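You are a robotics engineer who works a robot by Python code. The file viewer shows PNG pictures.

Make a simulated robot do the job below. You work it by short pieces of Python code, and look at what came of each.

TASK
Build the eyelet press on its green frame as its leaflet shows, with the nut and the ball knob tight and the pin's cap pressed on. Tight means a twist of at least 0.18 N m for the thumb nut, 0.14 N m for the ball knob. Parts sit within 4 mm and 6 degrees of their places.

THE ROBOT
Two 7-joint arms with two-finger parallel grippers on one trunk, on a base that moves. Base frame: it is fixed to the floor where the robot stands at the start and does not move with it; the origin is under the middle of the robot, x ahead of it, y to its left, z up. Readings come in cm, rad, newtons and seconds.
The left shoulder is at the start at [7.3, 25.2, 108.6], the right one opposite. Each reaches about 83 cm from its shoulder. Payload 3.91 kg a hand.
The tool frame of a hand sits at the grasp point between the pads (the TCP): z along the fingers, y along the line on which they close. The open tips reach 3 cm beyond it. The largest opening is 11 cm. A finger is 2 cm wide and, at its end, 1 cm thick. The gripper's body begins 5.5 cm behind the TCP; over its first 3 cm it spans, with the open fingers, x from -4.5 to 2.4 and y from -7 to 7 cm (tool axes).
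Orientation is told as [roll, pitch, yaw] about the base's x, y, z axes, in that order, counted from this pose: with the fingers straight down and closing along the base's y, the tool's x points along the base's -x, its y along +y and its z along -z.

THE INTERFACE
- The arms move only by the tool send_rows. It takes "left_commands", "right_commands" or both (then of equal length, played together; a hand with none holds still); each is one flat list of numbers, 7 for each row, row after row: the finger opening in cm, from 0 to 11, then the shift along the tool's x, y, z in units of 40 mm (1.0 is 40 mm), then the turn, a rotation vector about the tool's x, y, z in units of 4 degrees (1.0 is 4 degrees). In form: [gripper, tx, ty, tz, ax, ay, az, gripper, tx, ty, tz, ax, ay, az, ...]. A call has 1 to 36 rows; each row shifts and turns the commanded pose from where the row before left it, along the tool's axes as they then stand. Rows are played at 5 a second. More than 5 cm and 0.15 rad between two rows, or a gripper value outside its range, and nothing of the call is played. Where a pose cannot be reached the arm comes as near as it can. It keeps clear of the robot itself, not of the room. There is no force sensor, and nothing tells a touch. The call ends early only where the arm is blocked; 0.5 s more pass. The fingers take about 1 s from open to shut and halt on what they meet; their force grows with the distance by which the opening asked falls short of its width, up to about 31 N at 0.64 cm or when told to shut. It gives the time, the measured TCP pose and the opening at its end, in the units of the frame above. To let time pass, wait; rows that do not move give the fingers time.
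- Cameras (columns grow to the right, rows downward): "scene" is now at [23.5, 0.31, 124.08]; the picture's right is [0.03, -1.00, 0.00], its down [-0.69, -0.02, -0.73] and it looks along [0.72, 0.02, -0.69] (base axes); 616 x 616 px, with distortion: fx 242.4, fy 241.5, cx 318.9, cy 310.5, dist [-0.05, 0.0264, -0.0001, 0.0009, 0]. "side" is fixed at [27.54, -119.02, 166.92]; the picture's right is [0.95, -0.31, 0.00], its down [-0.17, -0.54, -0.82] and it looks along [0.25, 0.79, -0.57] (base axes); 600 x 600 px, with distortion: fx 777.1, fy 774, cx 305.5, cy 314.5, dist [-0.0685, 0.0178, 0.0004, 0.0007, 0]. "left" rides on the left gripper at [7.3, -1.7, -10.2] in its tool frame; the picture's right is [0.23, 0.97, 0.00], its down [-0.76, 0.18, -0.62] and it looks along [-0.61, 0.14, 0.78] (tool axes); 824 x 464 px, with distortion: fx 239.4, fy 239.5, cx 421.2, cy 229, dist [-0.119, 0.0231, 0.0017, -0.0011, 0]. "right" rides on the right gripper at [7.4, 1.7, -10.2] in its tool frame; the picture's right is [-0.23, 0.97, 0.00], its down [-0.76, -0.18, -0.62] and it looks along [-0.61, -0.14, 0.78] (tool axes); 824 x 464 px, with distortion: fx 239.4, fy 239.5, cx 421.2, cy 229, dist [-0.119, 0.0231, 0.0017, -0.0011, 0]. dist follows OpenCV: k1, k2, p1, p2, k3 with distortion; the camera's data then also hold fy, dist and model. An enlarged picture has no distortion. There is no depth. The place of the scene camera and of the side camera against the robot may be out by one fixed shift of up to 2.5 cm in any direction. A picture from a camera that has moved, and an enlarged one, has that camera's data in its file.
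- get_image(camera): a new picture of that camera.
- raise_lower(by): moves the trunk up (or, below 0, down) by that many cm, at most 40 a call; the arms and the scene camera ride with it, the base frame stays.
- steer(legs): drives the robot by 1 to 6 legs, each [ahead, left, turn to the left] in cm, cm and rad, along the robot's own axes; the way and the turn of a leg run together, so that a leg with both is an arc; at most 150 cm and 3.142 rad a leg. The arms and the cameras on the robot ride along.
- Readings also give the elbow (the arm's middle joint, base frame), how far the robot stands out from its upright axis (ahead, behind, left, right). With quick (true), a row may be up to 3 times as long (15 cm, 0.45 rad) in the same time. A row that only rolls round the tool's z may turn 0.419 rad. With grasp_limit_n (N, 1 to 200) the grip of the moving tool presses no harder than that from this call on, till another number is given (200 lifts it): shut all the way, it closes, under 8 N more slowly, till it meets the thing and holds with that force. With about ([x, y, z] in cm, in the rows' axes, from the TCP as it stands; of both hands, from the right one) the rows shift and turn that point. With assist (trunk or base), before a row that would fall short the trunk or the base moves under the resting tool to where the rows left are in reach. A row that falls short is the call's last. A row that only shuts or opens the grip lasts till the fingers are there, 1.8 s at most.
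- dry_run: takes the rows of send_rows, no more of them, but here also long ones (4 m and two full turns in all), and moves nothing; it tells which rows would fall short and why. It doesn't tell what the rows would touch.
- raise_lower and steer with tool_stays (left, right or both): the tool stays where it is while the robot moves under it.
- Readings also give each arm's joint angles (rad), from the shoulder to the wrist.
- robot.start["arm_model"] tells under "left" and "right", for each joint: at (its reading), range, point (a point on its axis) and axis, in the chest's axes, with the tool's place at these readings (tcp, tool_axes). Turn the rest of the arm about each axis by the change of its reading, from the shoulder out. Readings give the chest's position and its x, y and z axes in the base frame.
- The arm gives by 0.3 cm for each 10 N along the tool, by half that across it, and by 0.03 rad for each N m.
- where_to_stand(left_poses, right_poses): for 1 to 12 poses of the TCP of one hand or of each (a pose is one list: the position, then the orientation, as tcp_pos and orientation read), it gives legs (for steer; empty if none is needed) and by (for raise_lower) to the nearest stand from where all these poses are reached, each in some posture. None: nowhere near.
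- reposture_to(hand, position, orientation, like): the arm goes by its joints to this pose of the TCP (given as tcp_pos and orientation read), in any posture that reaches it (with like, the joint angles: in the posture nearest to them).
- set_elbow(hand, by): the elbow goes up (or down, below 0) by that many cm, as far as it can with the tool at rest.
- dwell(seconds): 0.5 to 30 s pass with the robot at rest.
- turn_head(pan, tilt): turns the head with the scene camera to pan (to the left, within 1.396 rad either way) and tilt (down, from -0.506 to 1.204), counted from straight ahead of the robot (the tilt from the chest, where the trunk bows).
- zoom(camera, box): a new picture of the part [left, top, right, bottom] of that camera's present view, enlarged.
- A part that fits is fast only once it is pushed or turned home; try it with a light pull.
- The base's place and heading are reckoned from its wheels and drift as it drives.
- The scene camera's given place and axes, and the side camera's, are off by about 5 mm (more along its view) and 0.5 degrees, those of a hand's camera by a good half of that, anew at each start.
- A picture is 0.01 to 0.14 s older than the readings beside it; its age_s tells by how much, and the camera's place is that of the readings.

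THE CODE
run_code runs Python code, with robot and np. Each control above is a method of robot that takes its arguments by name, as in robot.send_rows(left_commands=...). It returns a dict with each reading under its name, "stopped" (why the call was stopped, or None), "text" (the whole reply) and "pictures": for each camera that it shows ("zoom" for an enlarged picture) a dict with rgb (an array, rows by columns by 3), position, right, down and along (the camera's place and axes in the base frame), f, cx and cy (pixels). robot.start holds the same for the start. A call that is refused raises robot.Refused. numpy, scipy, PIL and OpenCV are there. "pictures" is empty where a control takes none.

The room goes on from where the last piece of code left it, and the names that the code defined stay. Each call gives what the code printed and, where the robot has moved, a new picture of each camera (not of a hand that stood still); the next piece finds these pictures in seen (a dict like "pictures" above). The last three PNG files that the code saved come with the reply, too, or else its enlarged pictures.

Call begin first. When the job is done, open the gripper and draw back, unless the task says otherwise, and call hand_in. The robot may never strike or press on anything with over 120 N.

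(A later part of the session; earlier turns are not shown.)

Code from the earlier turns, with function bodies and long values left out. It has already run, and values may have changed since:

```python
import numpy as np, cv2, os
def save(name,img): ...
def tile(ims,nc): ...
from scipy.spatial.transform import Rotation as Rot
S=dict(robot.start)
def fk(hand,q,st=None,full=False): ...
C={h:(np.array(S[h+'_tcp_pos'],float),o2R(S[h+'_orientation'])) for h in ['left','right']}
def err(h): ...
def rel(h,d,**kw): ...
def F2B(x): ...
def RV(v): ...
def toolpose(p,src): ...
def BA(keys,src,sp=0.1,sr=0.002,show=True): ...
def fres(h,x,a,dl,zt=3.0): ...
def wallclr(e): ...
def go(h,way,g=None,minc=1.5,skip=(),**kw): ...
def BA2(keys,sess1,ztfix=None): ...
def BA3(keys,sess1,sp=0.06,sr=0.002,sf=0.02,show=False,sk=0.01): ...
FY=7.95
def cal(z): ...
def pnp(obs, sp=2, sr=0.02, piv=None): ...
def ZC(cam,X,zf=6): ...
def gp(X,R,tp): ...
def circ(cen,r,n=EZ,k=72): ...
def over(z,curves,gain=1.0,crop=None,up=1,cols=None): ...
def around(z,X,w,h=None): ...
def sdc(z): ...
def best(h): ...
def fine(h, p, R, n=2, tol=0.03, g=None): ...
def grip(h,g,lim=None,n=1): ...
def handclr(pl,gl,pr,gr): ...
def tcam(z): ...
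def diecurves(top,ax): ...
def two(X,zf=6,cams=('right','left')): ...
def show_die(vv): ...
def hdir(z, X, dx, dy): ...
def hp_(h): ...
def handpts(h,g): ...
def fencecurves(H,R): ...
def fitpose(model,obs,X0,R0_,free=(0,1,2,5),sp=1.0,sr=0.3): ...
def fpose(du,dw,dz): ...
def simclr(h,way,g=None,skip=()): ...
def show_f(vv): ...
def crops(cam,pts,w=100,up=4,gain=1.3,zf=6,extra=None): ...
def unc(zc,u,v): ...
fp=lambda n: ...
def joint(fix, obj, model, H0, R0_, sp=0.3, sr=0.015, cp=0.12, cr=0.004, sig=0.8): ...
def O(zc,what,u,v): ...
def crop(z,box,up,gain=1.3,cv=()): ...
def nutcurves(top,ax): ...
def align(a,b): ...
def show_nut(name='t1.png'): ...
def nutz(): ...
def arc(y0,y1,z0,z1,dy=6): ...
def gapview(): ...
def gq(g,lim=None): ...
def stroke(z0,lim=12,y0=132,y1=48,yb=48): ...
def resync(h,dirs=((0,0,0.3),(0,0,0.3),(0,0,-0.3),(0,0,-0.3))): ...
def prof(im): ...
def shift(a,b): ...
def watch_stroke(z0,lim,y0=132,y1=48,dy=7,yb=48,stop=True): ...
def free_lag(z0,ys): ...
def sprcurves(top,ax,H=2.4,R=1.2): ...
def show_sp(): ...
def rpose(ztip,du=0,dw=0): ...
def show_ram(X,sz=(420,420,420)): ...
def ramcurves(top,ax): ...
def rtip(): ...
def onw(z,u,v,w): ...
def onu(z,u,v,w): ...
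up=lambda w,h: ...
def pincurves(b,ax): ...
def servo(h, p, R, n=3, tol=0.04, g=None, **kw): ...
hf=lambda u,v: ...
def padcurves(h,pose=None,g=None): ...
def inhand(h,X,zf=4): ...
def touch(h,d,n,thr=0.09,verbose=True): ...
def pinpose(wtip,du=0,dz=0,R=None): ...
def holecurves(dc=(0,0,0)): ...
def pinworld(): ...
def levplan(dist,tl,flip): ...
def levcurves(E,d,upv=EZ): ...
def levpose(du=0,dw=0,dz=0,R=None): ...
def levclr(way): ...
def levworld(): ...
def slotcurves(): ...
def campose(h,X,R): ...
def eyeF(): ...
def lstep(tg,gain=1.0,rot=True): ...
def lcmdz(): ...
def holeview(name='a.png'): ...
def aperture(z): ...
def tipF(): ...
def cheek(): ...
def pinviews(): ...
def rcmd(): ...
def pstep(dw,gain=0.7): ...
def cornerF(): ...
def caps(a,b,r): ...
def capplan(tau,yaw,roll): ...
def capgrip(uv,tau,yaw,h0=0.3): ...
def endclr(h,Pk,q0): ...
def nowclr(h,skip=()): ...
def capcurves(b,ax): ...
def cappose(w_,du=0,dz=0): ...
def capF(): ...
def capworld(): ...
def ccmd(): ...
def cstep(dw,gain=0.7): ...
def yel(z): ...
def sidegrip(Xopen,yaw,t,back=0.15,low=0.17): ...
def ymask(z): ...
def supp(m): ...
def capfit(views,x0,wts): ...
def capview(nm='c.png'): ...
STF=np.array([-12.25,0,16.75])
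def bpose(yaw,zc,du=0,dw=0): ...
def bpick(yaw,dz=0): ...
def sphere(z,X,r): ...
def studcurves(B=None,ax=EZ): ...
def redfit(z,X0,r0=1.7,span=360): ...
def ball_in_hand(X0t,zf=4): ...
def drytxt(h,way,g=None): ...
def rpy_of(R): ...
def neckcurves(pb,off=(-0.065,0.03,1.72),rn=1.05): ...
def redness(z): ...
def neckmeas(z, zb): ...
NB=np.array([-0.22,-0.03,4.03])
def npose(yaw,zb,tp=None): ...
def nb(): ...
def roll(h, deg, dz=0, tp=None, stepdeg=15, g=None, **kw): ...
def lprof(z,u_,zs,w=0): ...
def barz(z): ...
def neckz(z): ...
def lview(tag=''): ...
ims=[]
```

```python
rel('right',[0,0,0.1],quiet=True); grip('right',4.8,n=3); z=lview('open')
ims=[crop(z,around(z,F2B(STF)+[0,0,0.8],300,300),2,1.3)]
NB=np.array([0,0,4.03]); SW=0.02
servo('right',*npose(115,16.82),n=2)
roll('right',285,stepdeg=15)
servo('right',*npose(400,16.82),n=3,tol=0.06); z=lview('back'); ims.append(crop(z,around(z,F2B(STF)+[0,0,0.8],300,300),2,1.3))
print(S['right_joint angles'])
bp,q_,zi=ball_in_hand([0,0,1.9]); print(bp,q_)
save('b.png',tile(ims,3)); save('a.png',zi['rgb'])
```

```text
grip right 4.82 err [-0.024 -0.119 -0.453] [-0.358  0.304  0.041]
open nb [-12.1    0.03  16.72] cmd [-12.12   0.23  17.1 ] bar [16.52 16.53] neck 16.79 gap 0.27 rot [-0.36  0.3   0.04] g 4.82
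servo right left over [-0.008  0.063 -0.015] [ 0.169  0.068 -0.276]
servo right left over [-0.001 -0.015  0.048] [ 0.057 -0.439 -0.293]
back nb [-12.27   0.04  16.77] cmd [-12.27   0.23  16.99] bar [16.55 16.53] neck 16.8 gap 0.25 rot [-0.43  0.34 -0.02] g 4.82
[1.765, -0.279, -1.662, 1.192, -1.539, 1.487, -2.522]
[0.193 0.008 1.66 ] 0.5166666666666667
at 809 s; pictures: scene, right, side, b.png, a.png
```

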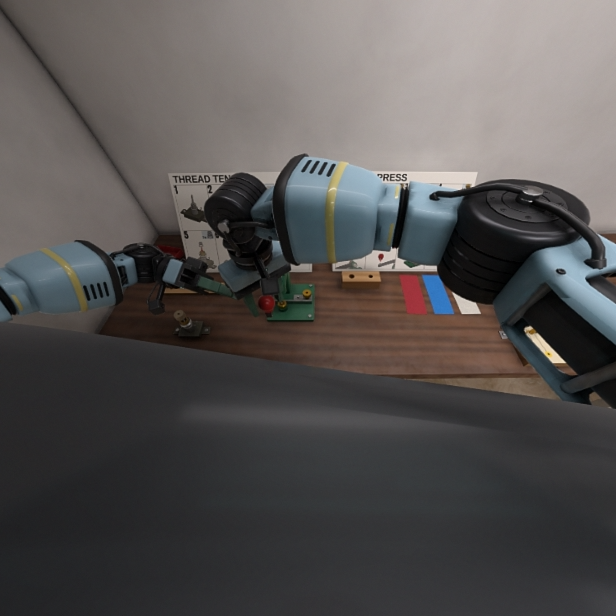

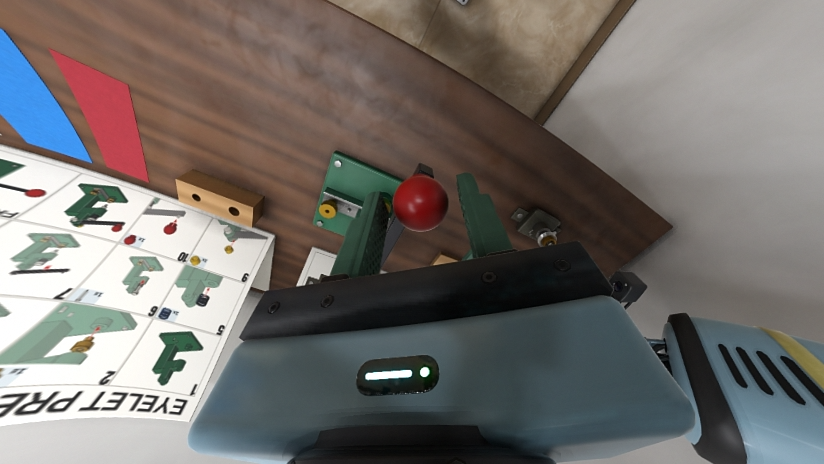

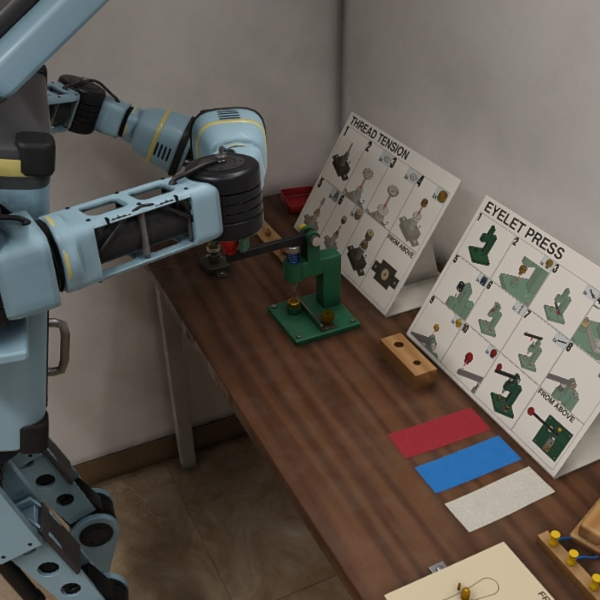

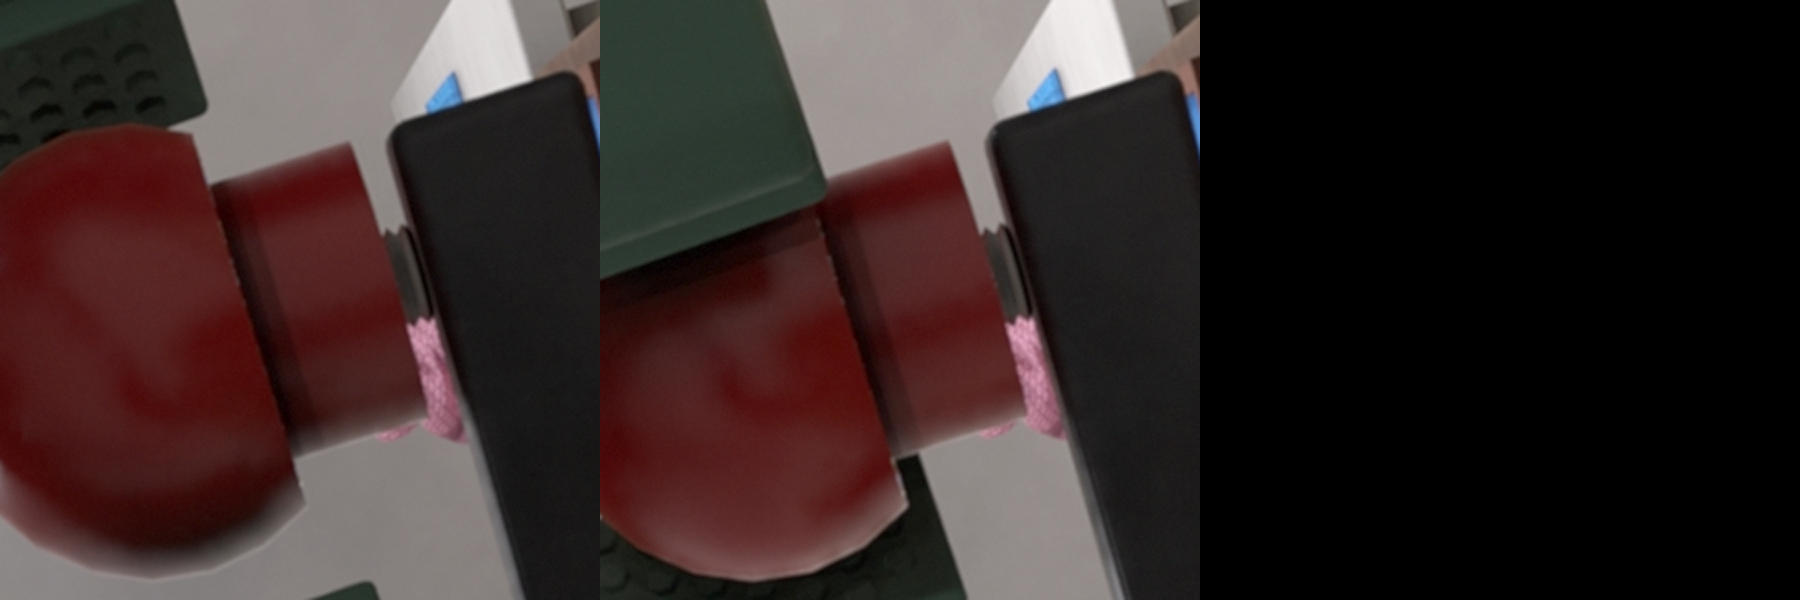

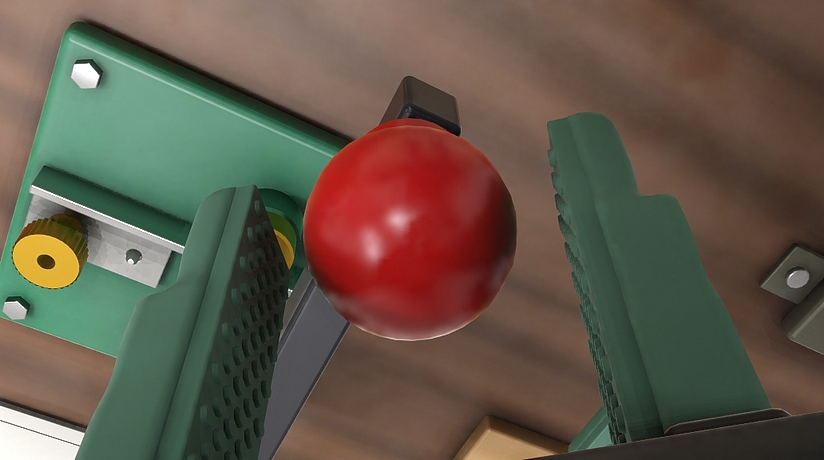

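```python
grip('right',0,lim=15,n=2); z=lview('gripped'); ims=[]
def stroke(total=285,seg=57,thr=0.45):
    ims=[]; done=0
    while done<total-1:
        roll('right',-seg,dz=-0.125*seg/360,stepdeg=8); done+=seg
        z=lview(done); ims.append(crop(z,around(z,F2B(STF)+[0,0,0.8],300,300),2,1.3))
        if abs(err('right')[1][2])>thr: break
    print(S['right_joint angles']); save('b.png',tile(ims,3)); return done
stroke()
```

```text
grip right 3.29 err [ 0.07  -0.142 -0.217] [-0.297  0.227  0.037]
gripped nb [-12.24   0.02  16.78] cmd [-12.27   0.23  16.99] bar [16.54 16.51] neck 16.78 gap 0.24 rot [-0.3   0.23  0.04] g 3.29
57 nb [-12.21   0.13  16.72] cmd [-12.25   0.23  16.97] bar [16.48 16.49] neck 16.73 gap 0.25 rot [ 0.35 -0.2  -0.03] g 3.29
114 nb [-12.23   0.04  16.72] cmd [-12.24   0.21  16.95] bar [16.49 16.51] neck 16.7 gap 0.21 rot [ 0.11 -0.04  0.08] g 3.29
171 nb [-12.2    0.06  16.74] cmd [-12.25   0.19  16.93] bar [16.6  16.57] neck 16.77 gap 0.17 rot [-0.32 -0.24  0.18] g 3.29
228 nb [-12.23  -0.    16.74] cmd [-12.28   0.19  16.91] bar [16.52 16.53] neck 16.73 gap 0.21 rot [0.2  0.03 0.11] g 3.29
285 nb [-12.17   0.04  16.78] cmd [-12.29   0.21  16.89] bar [16.61 16.62] neck 16.78 gap 0.17 rot [-0.09 -0.02  0.21] g 3.29
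[1.819, -0.29, -1.731, 1.185, -1.461, 1.431, 2.445]
at 820 s; pictures: scene, right, side, b.png
```

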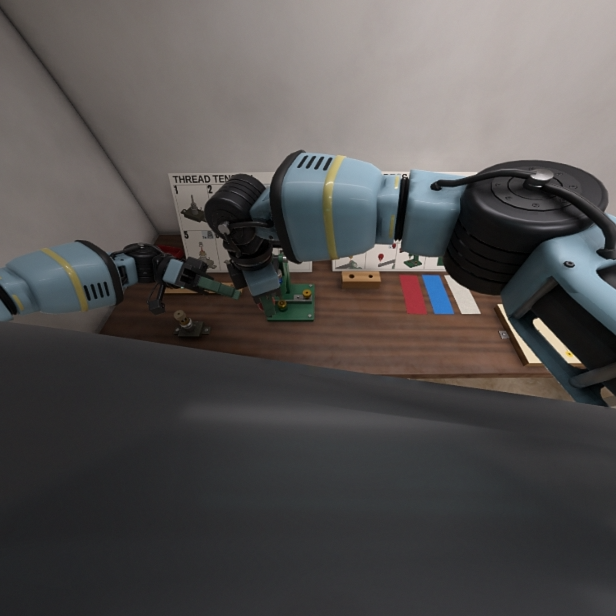

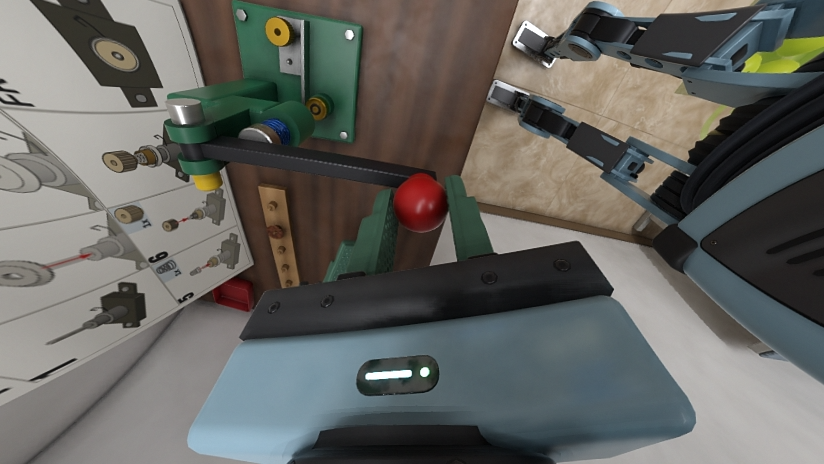

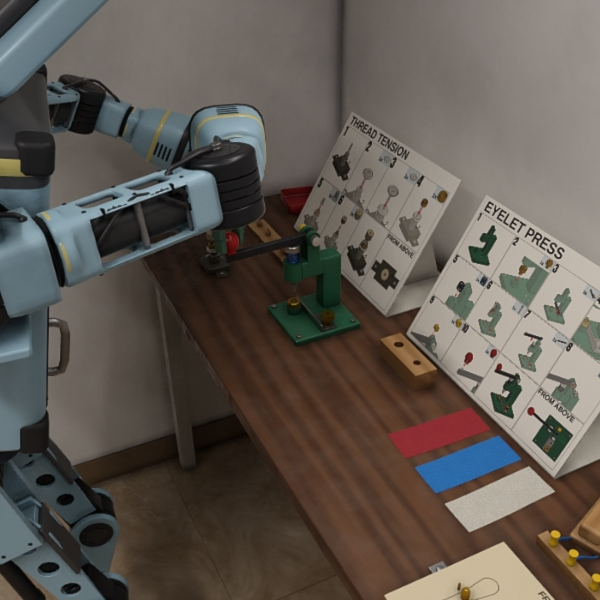

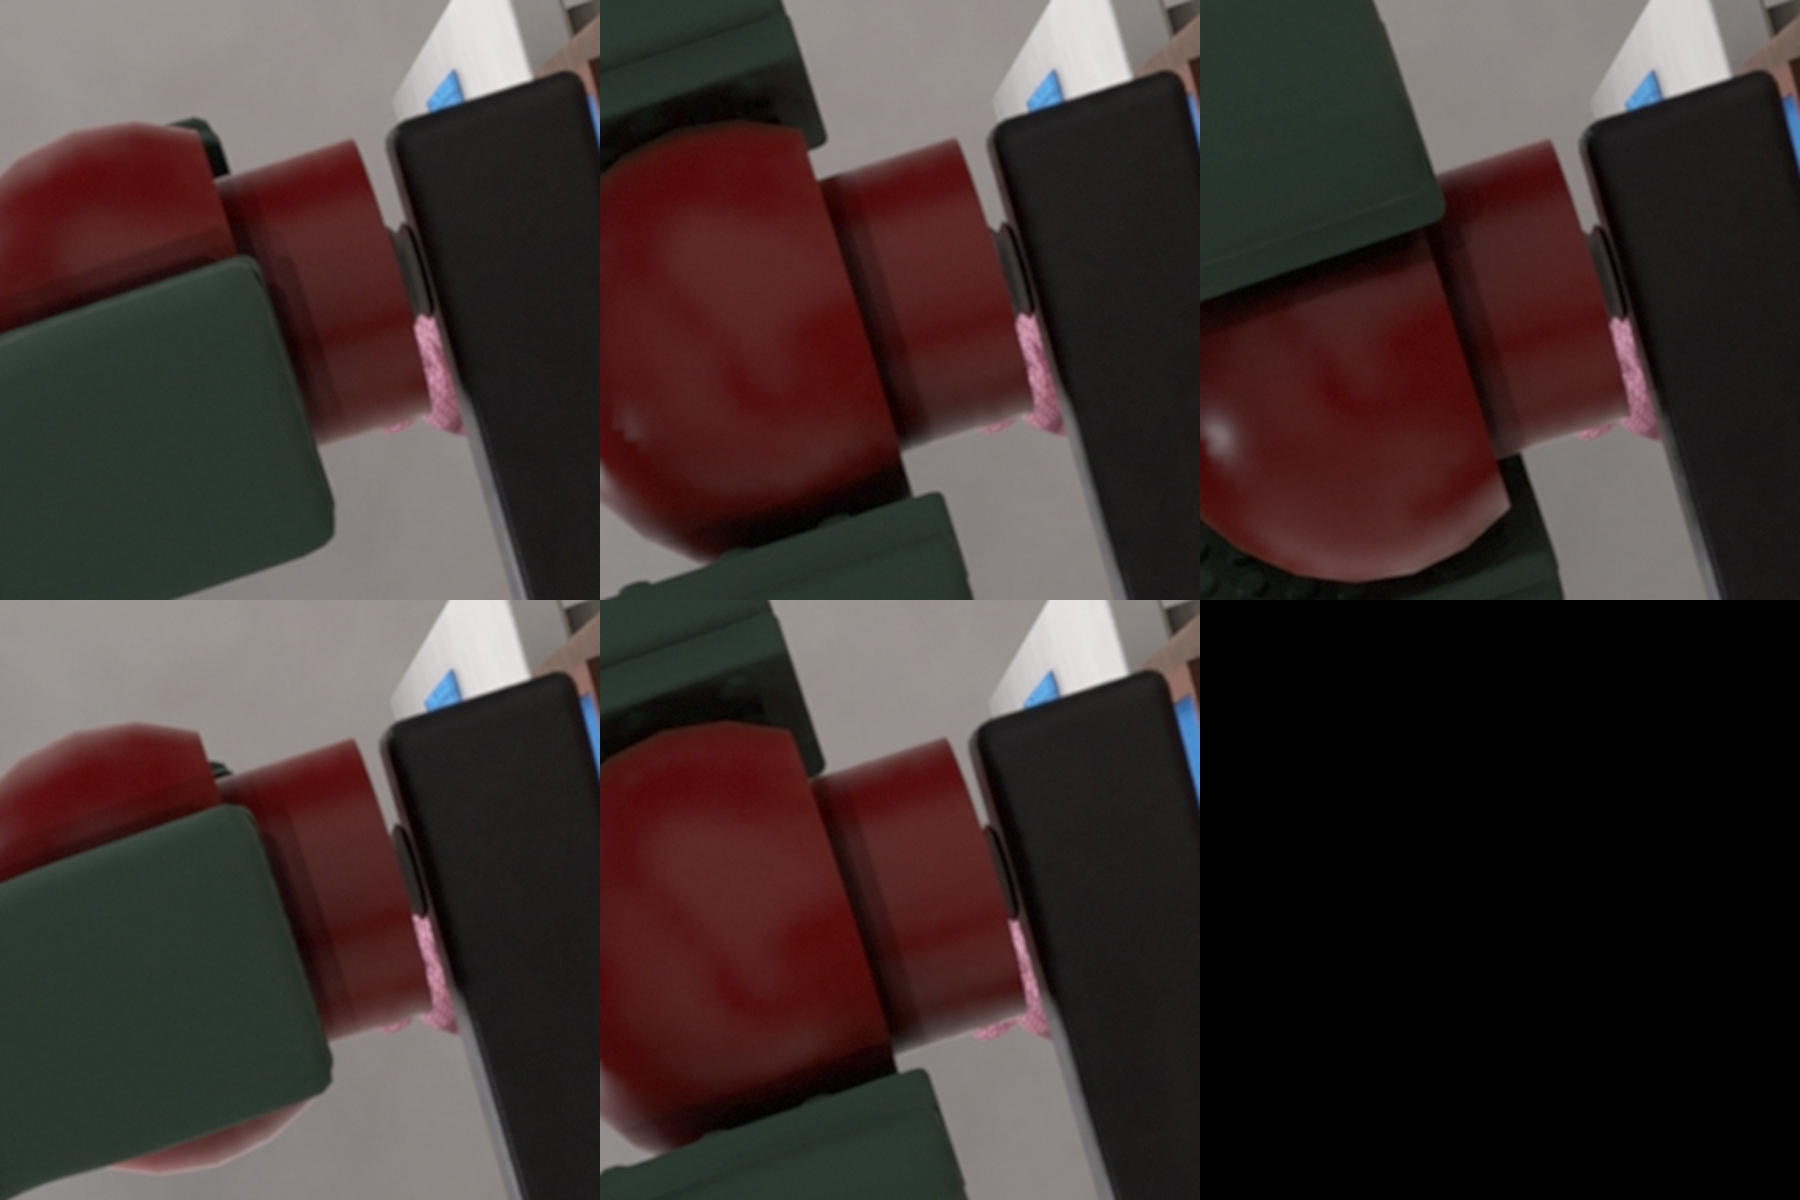

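```python
def regrip(back,zb,lim):
    grip('right',4.8,n=3); z=lview('open')
    roll('right',back,stepdeg=15)
    yw=np.degrees(np.arctan2(*(-C['right'][1][:2,0])[::-1]))-FY
    servo('right',*npose(yw,zb),n=3,tol=0.06); z=lview('back %.0f'%(yw%360)); print(S['right_joint angles'])
    grip('right',0,lim=lim,n=2); z=lview('gripped'); return z
regrip(285,16.70,15)
stroke()
```

```text
grip right 4.84 err [-0.03  -0.122 -0.268] [-0.199  0.041  0.094]
open nb [-12.3    0.02  16.65] cmd [-12.29   0.21  16.89] bar [16.54 16.55] neck 16.72 gap 0.18 rot [-0.2   0.04  0.09] g 4.84
servo right left over [-0.081  0.095  0.094] [-0.036 -0.188 -0.197]
back 40 nb [-12.19  -0.08  16.61] cmd [-12.24   0.2   16.84] bar [16.59 16.56] neck 16.72 gap 0.13 rot [0.04 0.27 0.38] g 4.84
[1.761, -0.276, -1.665, 1.196, -1.546, 1.482, -2.524]
grip right 3.34 err [ 0.069 -0.181 -0.181] [0.044 0.272 0.377]
gripped nb [-12.19  -0.08  16.61] cmd [-12.24   0.2   16.84] bar [16.59 16.55] neck 16.72 gap 0.13 rot [0.04 0.27 0.38] g 3.34
57 nb [-12.24   0.03  16.69] cmd [-12.23   0.2   16.82] bar [16.63 16.64] neck 16.81 gap 0.18 rot [ 0.09 -0.15  0.14] g 3.34
114 nb [-12.3    0.02  16.62] cmd [-12.23   0.19  16.8 ] bar [16.65 16.67] neck 16.79 gap 0.14 rot [ 0.28 -0.26  0.3 ] g 3.34
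171 nb [-12.31  -0.05  16.57] cmd [-12.24   0.19  16.78] bar [16.65 16.65] neck 16.77 gap 0.12 rot [ 0.01 -0.15  0.35] g 3.34
228 nb [-12.21  -0.03  16.68] cmd [-12.24   0.19  16.76] bar [16.7 16.7] neck 16.84 gap 0.14 rot [-0.06 -0.09  0.45] g 3.34
[1.791, -0.283, -1.7, 1.192, -1.506, 1.456, 1.452]
at 836 s; pictures: scene, right, side, b.png
```

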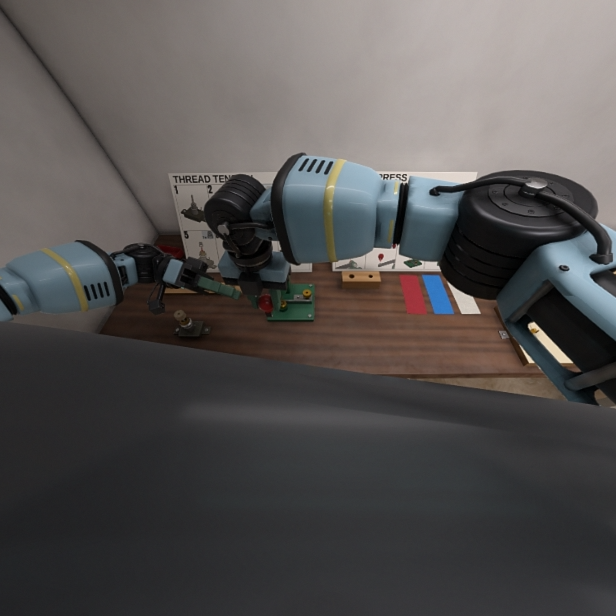

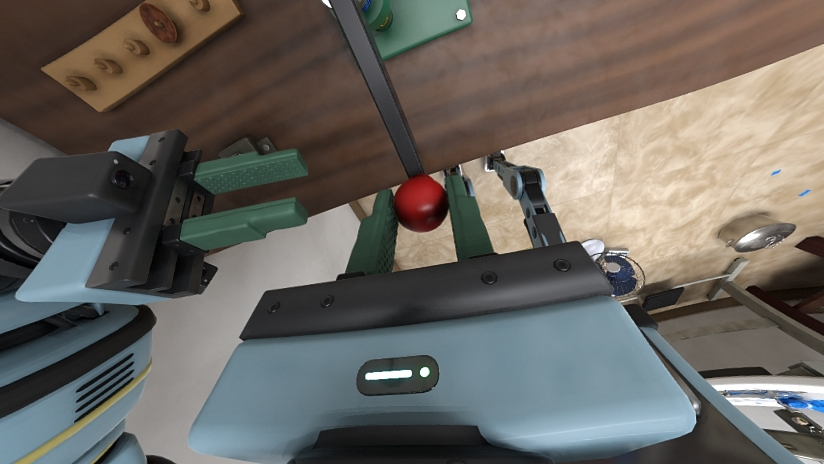

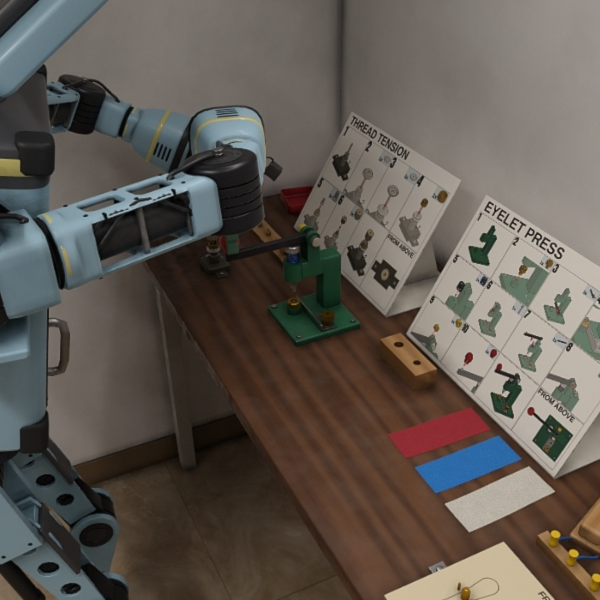

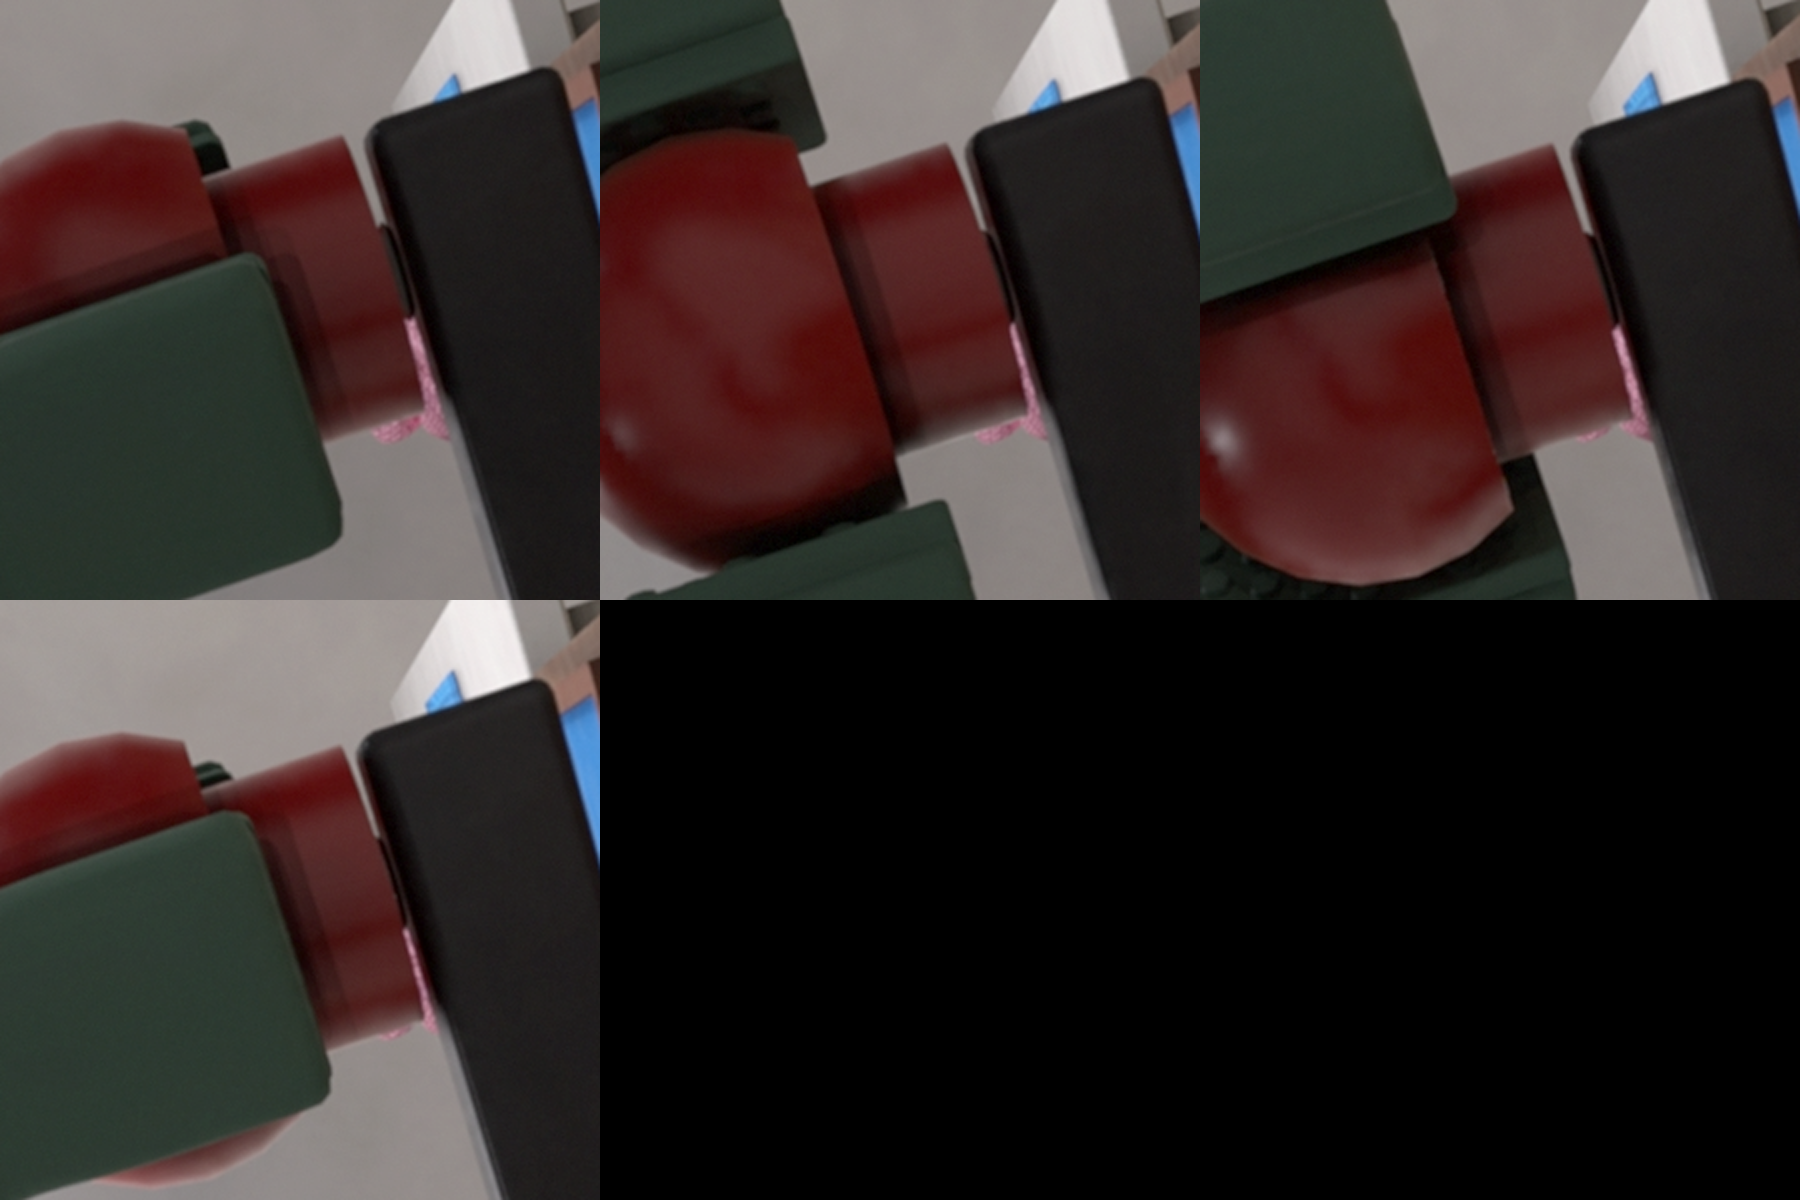

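```python
rel('right',[0,0,-0.1],quiet=True); z=lview('down')
stroke(57,28.5,thr=2)
```

```text
down nb [-12.32  -0.03  16.49] cmd [-12.24   0.19  16.66] bar [16.61 16.62] neck 16.72 gap 0.11 rot [-0.06 -0.21  0.57] g 3.34
28.5 nb [-12.3    0.08  16.55] cmd [-12.24   0.19  16.65] bar [16.6 16.6] neck 16.57 gap -0.03 rot [-0.1  -0.05  0.58] g 3.34
57.0 nb [-12.31   0.1   16.45] cmd [-12.24   0.2   16.64] bar [16.63 16.64] neck 16.59 gap -0.04 rot [-0.21 -0.06  0.21] g 3.34
[1.815, -0.291, -1.74, 1.189, -1.464, 1.422, 2.45]
at 839 s; pictures: scene, right, side, b.png
```

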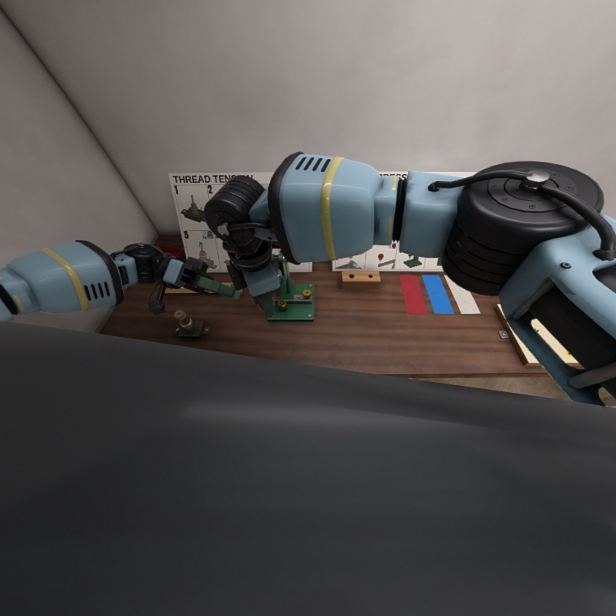

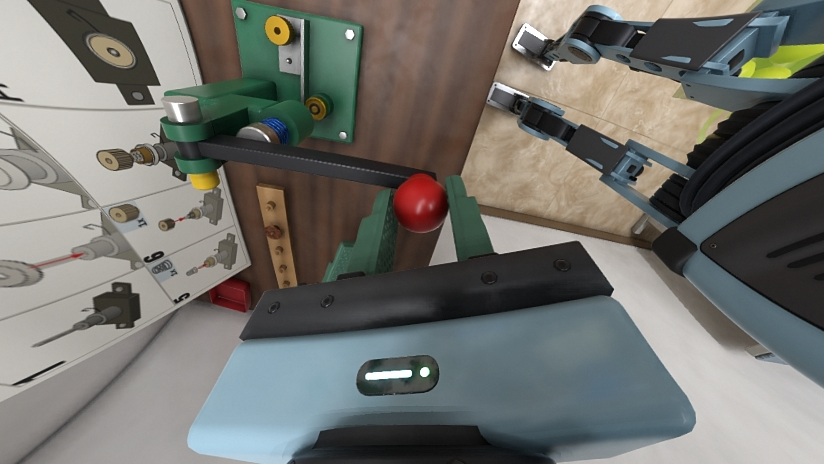

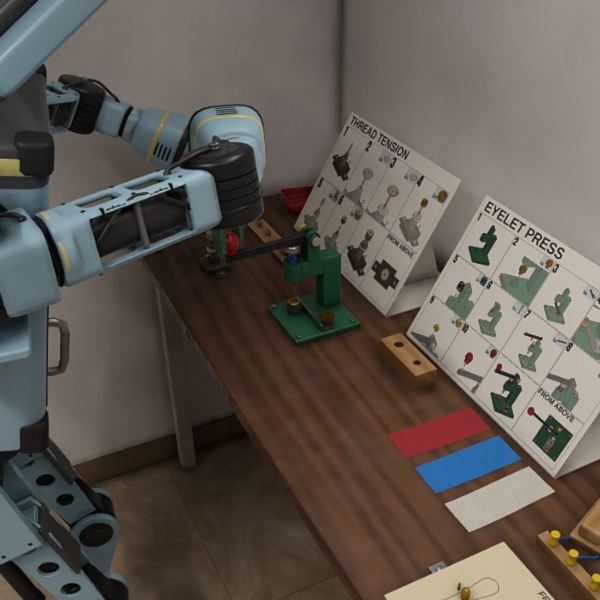

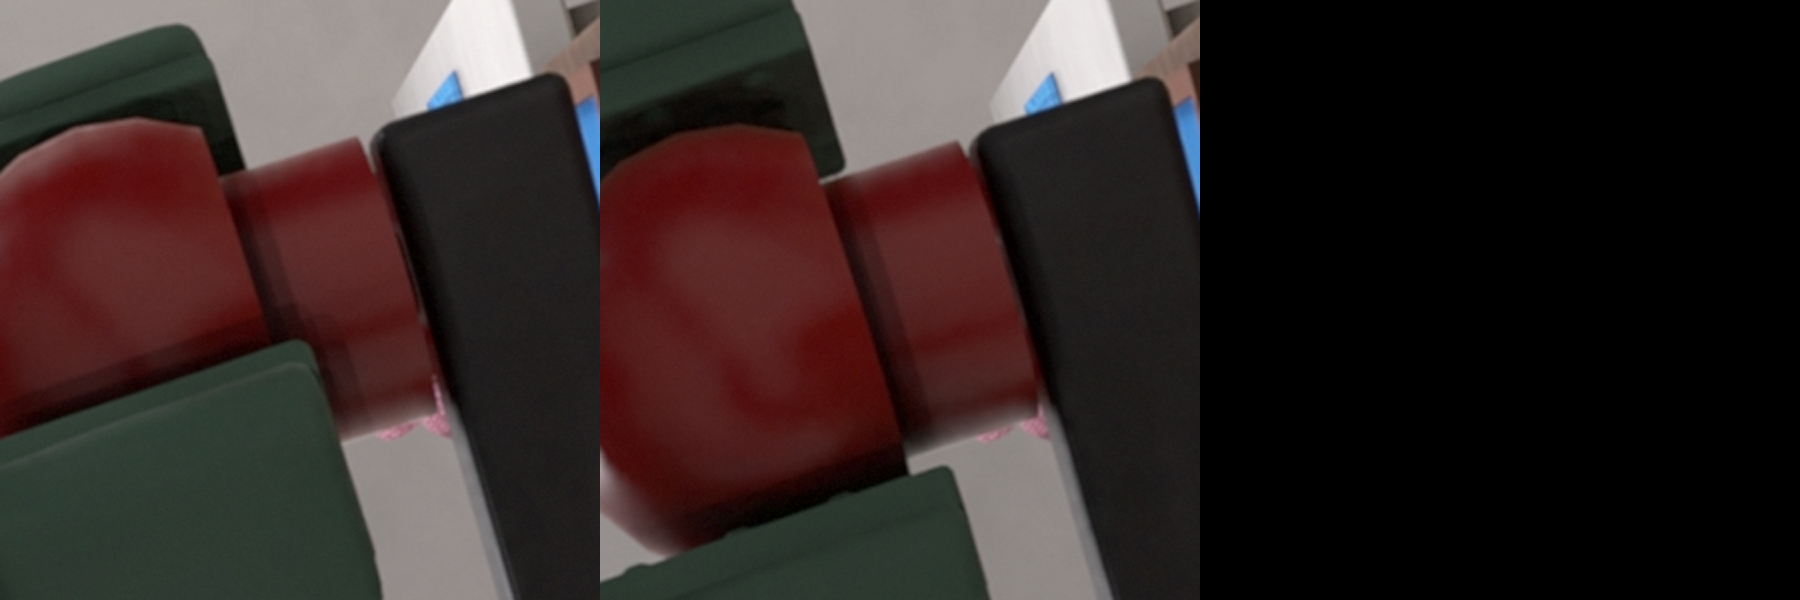

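```python
regrip(285,16.62,20)
LOG=[]; ims=[]; imr=[]
def tstep(deg,tag=''):
    roll('right',-deg,stepdeg=5); e=err('right')[1]
    z=ZC('left',F2B(STF)+[0,0,1.0],6); zi=inhand('right',[0,0,1.9],6)
    q=S['right_joint angles']; Rf=fk('right',q)[1]; e2=np.degrees(Rot.from_matrix(Rf@C['right'][1].T).as_rotvec())
    yw=(np.degrees(np.arctan2(*(-C['right'][1][:2,0])[::-1]))-FY)%360
    LOG.append((yw,e[2],e2[2],z,zi)); print(tag,'yaw %.0f'%yw,'lag',np.round(e,2),'fk lag %.2f'%e2[2],'bar',barz(z),'g',S['right_grip_width'],np.round(nb(),2))
for i in range(8): tstep(15)
save('b.png',tile([crop(l[3],around(l[3],F2B(STF)+[0,0,1.5],300,300),1.5,1.6) for l in LOG],4))
save('a.png',tile([crop(l[4],[232,50,592,410],1.25,1.2) for l in LOG],4))
```

```text
grip right 4.75 err [-0.021 -0.211 -0.182] [-0.206 -0.062  0.206]
open nb [-12.33   0.01  16.43] cmd [-12.24   0.2   16.64] bar [16.57 16.58] neck 16.64 gap 0.07 rot [-0.21 -0.06  0.21] g 4.75
servo right left over [-0.077 -0.077 -0.061] [-0.39   0.319 -0.338]
back 40 nb [-12.13   0.11  16.68] cmd [-12.08   0.29  16.73] bar [16.6  16.58] neck 16.64 gap 0.04 rot [-0.11  0.06  0.57] g 4.75
[1.761, -0.278, -1.667, 1.197, -1.552, 1.473, -2.519]
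grip right 3.34 err [ 0.014 -0.085 -0.009] [-0.106  0.062  0.567]
gripped nb [-12.11   0.11  16.68] cmd [-12.08   0.29  16.73] bar [16.61 16.58] neck 16.64 gap 0.03 rot [-0.11  0.06  0.57] g 3.34
 yaw 25 lag [0.04 0.1  0.33] fk lag 0.41 bar [16.59 16.58] g 3.34 [-12.1    0.16  16.65]
 yaw 10 lag [-0.03 -0.    0.6 ] fk lag 0.68 bar [16.57 16.58] g 3.34 [-12.05   0.02  16.68]
 yaw 355 lag [-0.03  0.    0.47] fk lag 0.44 bar [16.54 16.55] g 3.34 [-12.05   0.07  16.66]
 yaw 340 lag [0.06 0.11 0.23] fk lag 0.29 bar [16.54 16.55] g 3.34 [-12.1    0.04  16.62]
 yaw 325 lag [ 0.16 -0.14  0.57] fk lag 0.64 bar [16.6  16.61] g 3.34 [-12.09   0.05  16.67]
 yaw 310 lag [-0.19  0.17  0.67] fk lag 0.53 bar [16.57 16.57] g 3.34 [-12.1    0.1   16.64]
 yaw 295 lag [-0.06 -0.21  0.37] fk lag 0.35 bar [16.61 16.62] g 3.34 [-12.14  -0.    16.68]
 yaw 280 lag [ 0.12 -0.17  0.53] fk lag 0.54 bar [16.63 16.65] g 3.34 [-12.18   0.04  16.72]
at 855 s; pictures: scene, right, side, b.png, a.png
```

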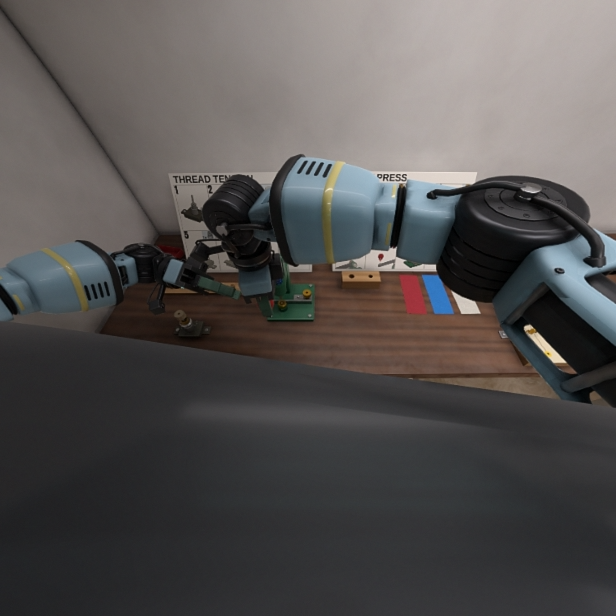

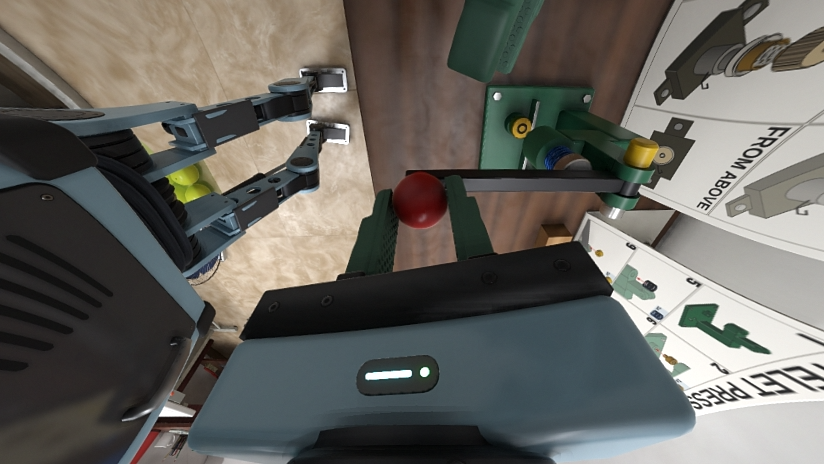

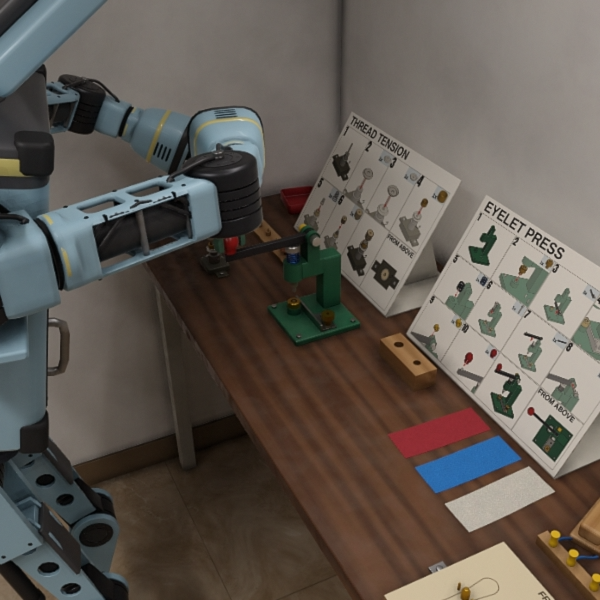

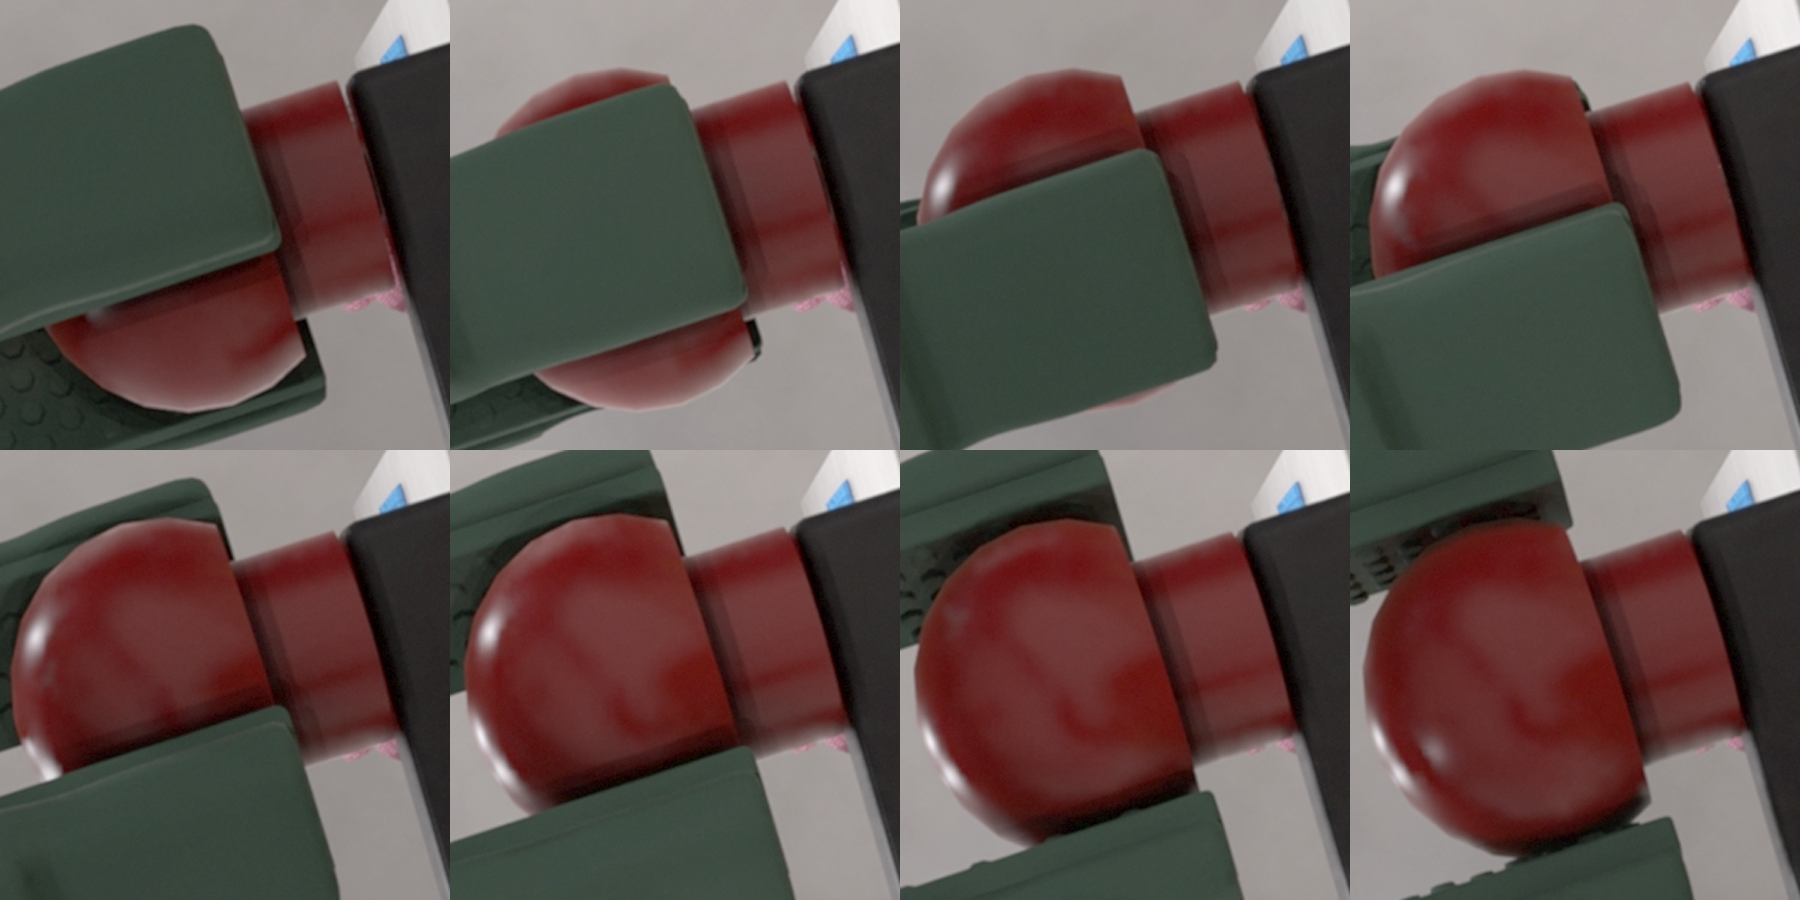

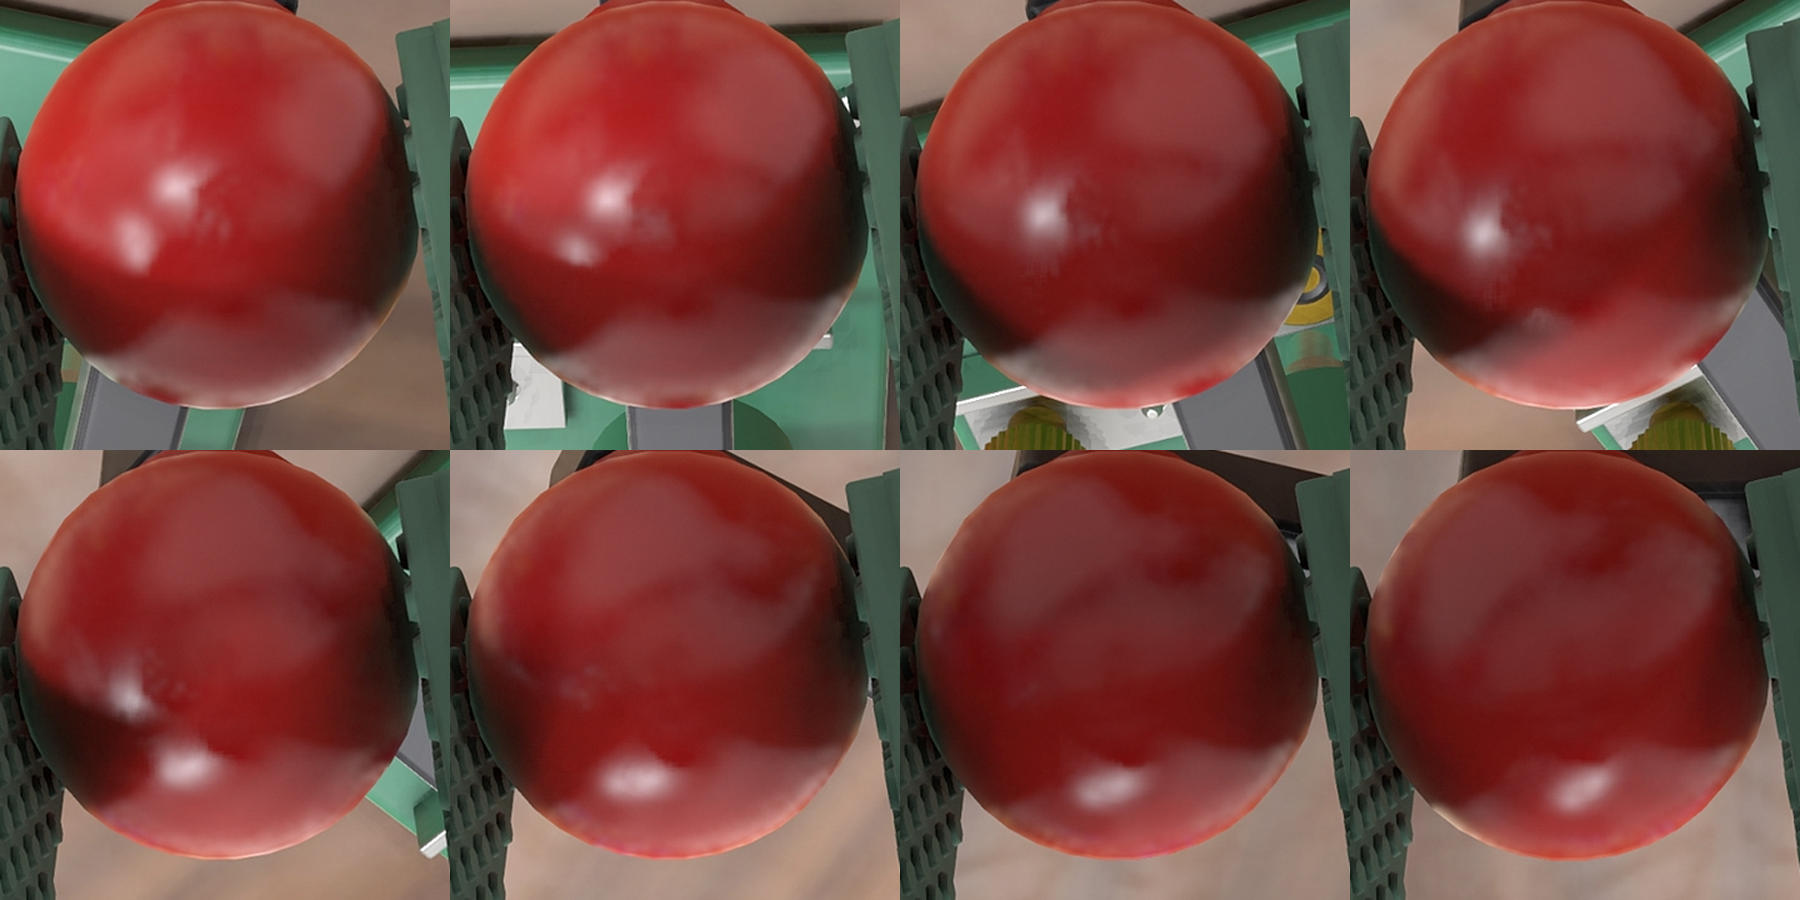

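```python
for i in range(10): tstep(15)
save('b.png',tile([crop(l[3],around(l[3],F2B(STF)+[0,0,1.0],300,300),1.3,1.6) for l in LOG[8:]],5))
save('a.png',tile([crop(l[4],[232,50,592,410],1.1,1.2) for l in LOG[8:]],5))
print(S['right_joint angles'])
```

```text
yaw 265 lag [-0.22  0.01  0.46] fk lag 0.38 bar [16.68 16.7 ] g 3.34 [-12.24   0.05  16.67]
 yaw 250 lag [-0.08  0.16  0.28] fk lag 0.28 bar [16.75 16.75] g 3.34 [-12.21   0.01  16.75]
 yaw 235 lag [0.04 0.2  0.78] fk lag 0.69 bar [16.7 16.7] g 3.34 [-12.26  -0.03  16.7 ]
 yaw 220 lag [-0.25  0.57  0.71] fk lag 0.56 bar [16.71 16.69] g 3.34 [-12.32   0.12  16.72]
 yaw 205 lag [-0.27  0.36  0.53] fk lag 0.53 bar [16.7 16.7] g 3.34 [-12.31   0.12  16.63]
 yaw 190 lag [-0.37  0.48  0.7 ] fk lag 0.81 bar [16.65 16.66] g 3.34 [-12.32   0.2   16.7 ]
 yaw 175 lag [-0.17  0.44  1.26] fk lag 1.28 bar [16.71 16.71] g 3.34 [-12.29   0.11  16.76]
 yaw 160 lag [-0.08  0.07  0.89] fk lag 0.86 bar [16.67 16.68] g 3.34 [-12.06   0.11  16.63]
 yaw 145 lag [0.07 0.47 0.88] fk lag 0.96 bar [16.66 16.66] g 3.34 [-12.09   0.11  16.65]
 yaw 130 lag [-0.05  0.42  0.87] fk lag 0.85 bar [16.7 16.7] g 3.36 [-12.09   0.13  16.74]
[1.794, -0.286, -1.707, 1.175, -1.48, 1.445, 2.168]
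at 864 s; pictures: scene, right, side, b.png, a.png
```

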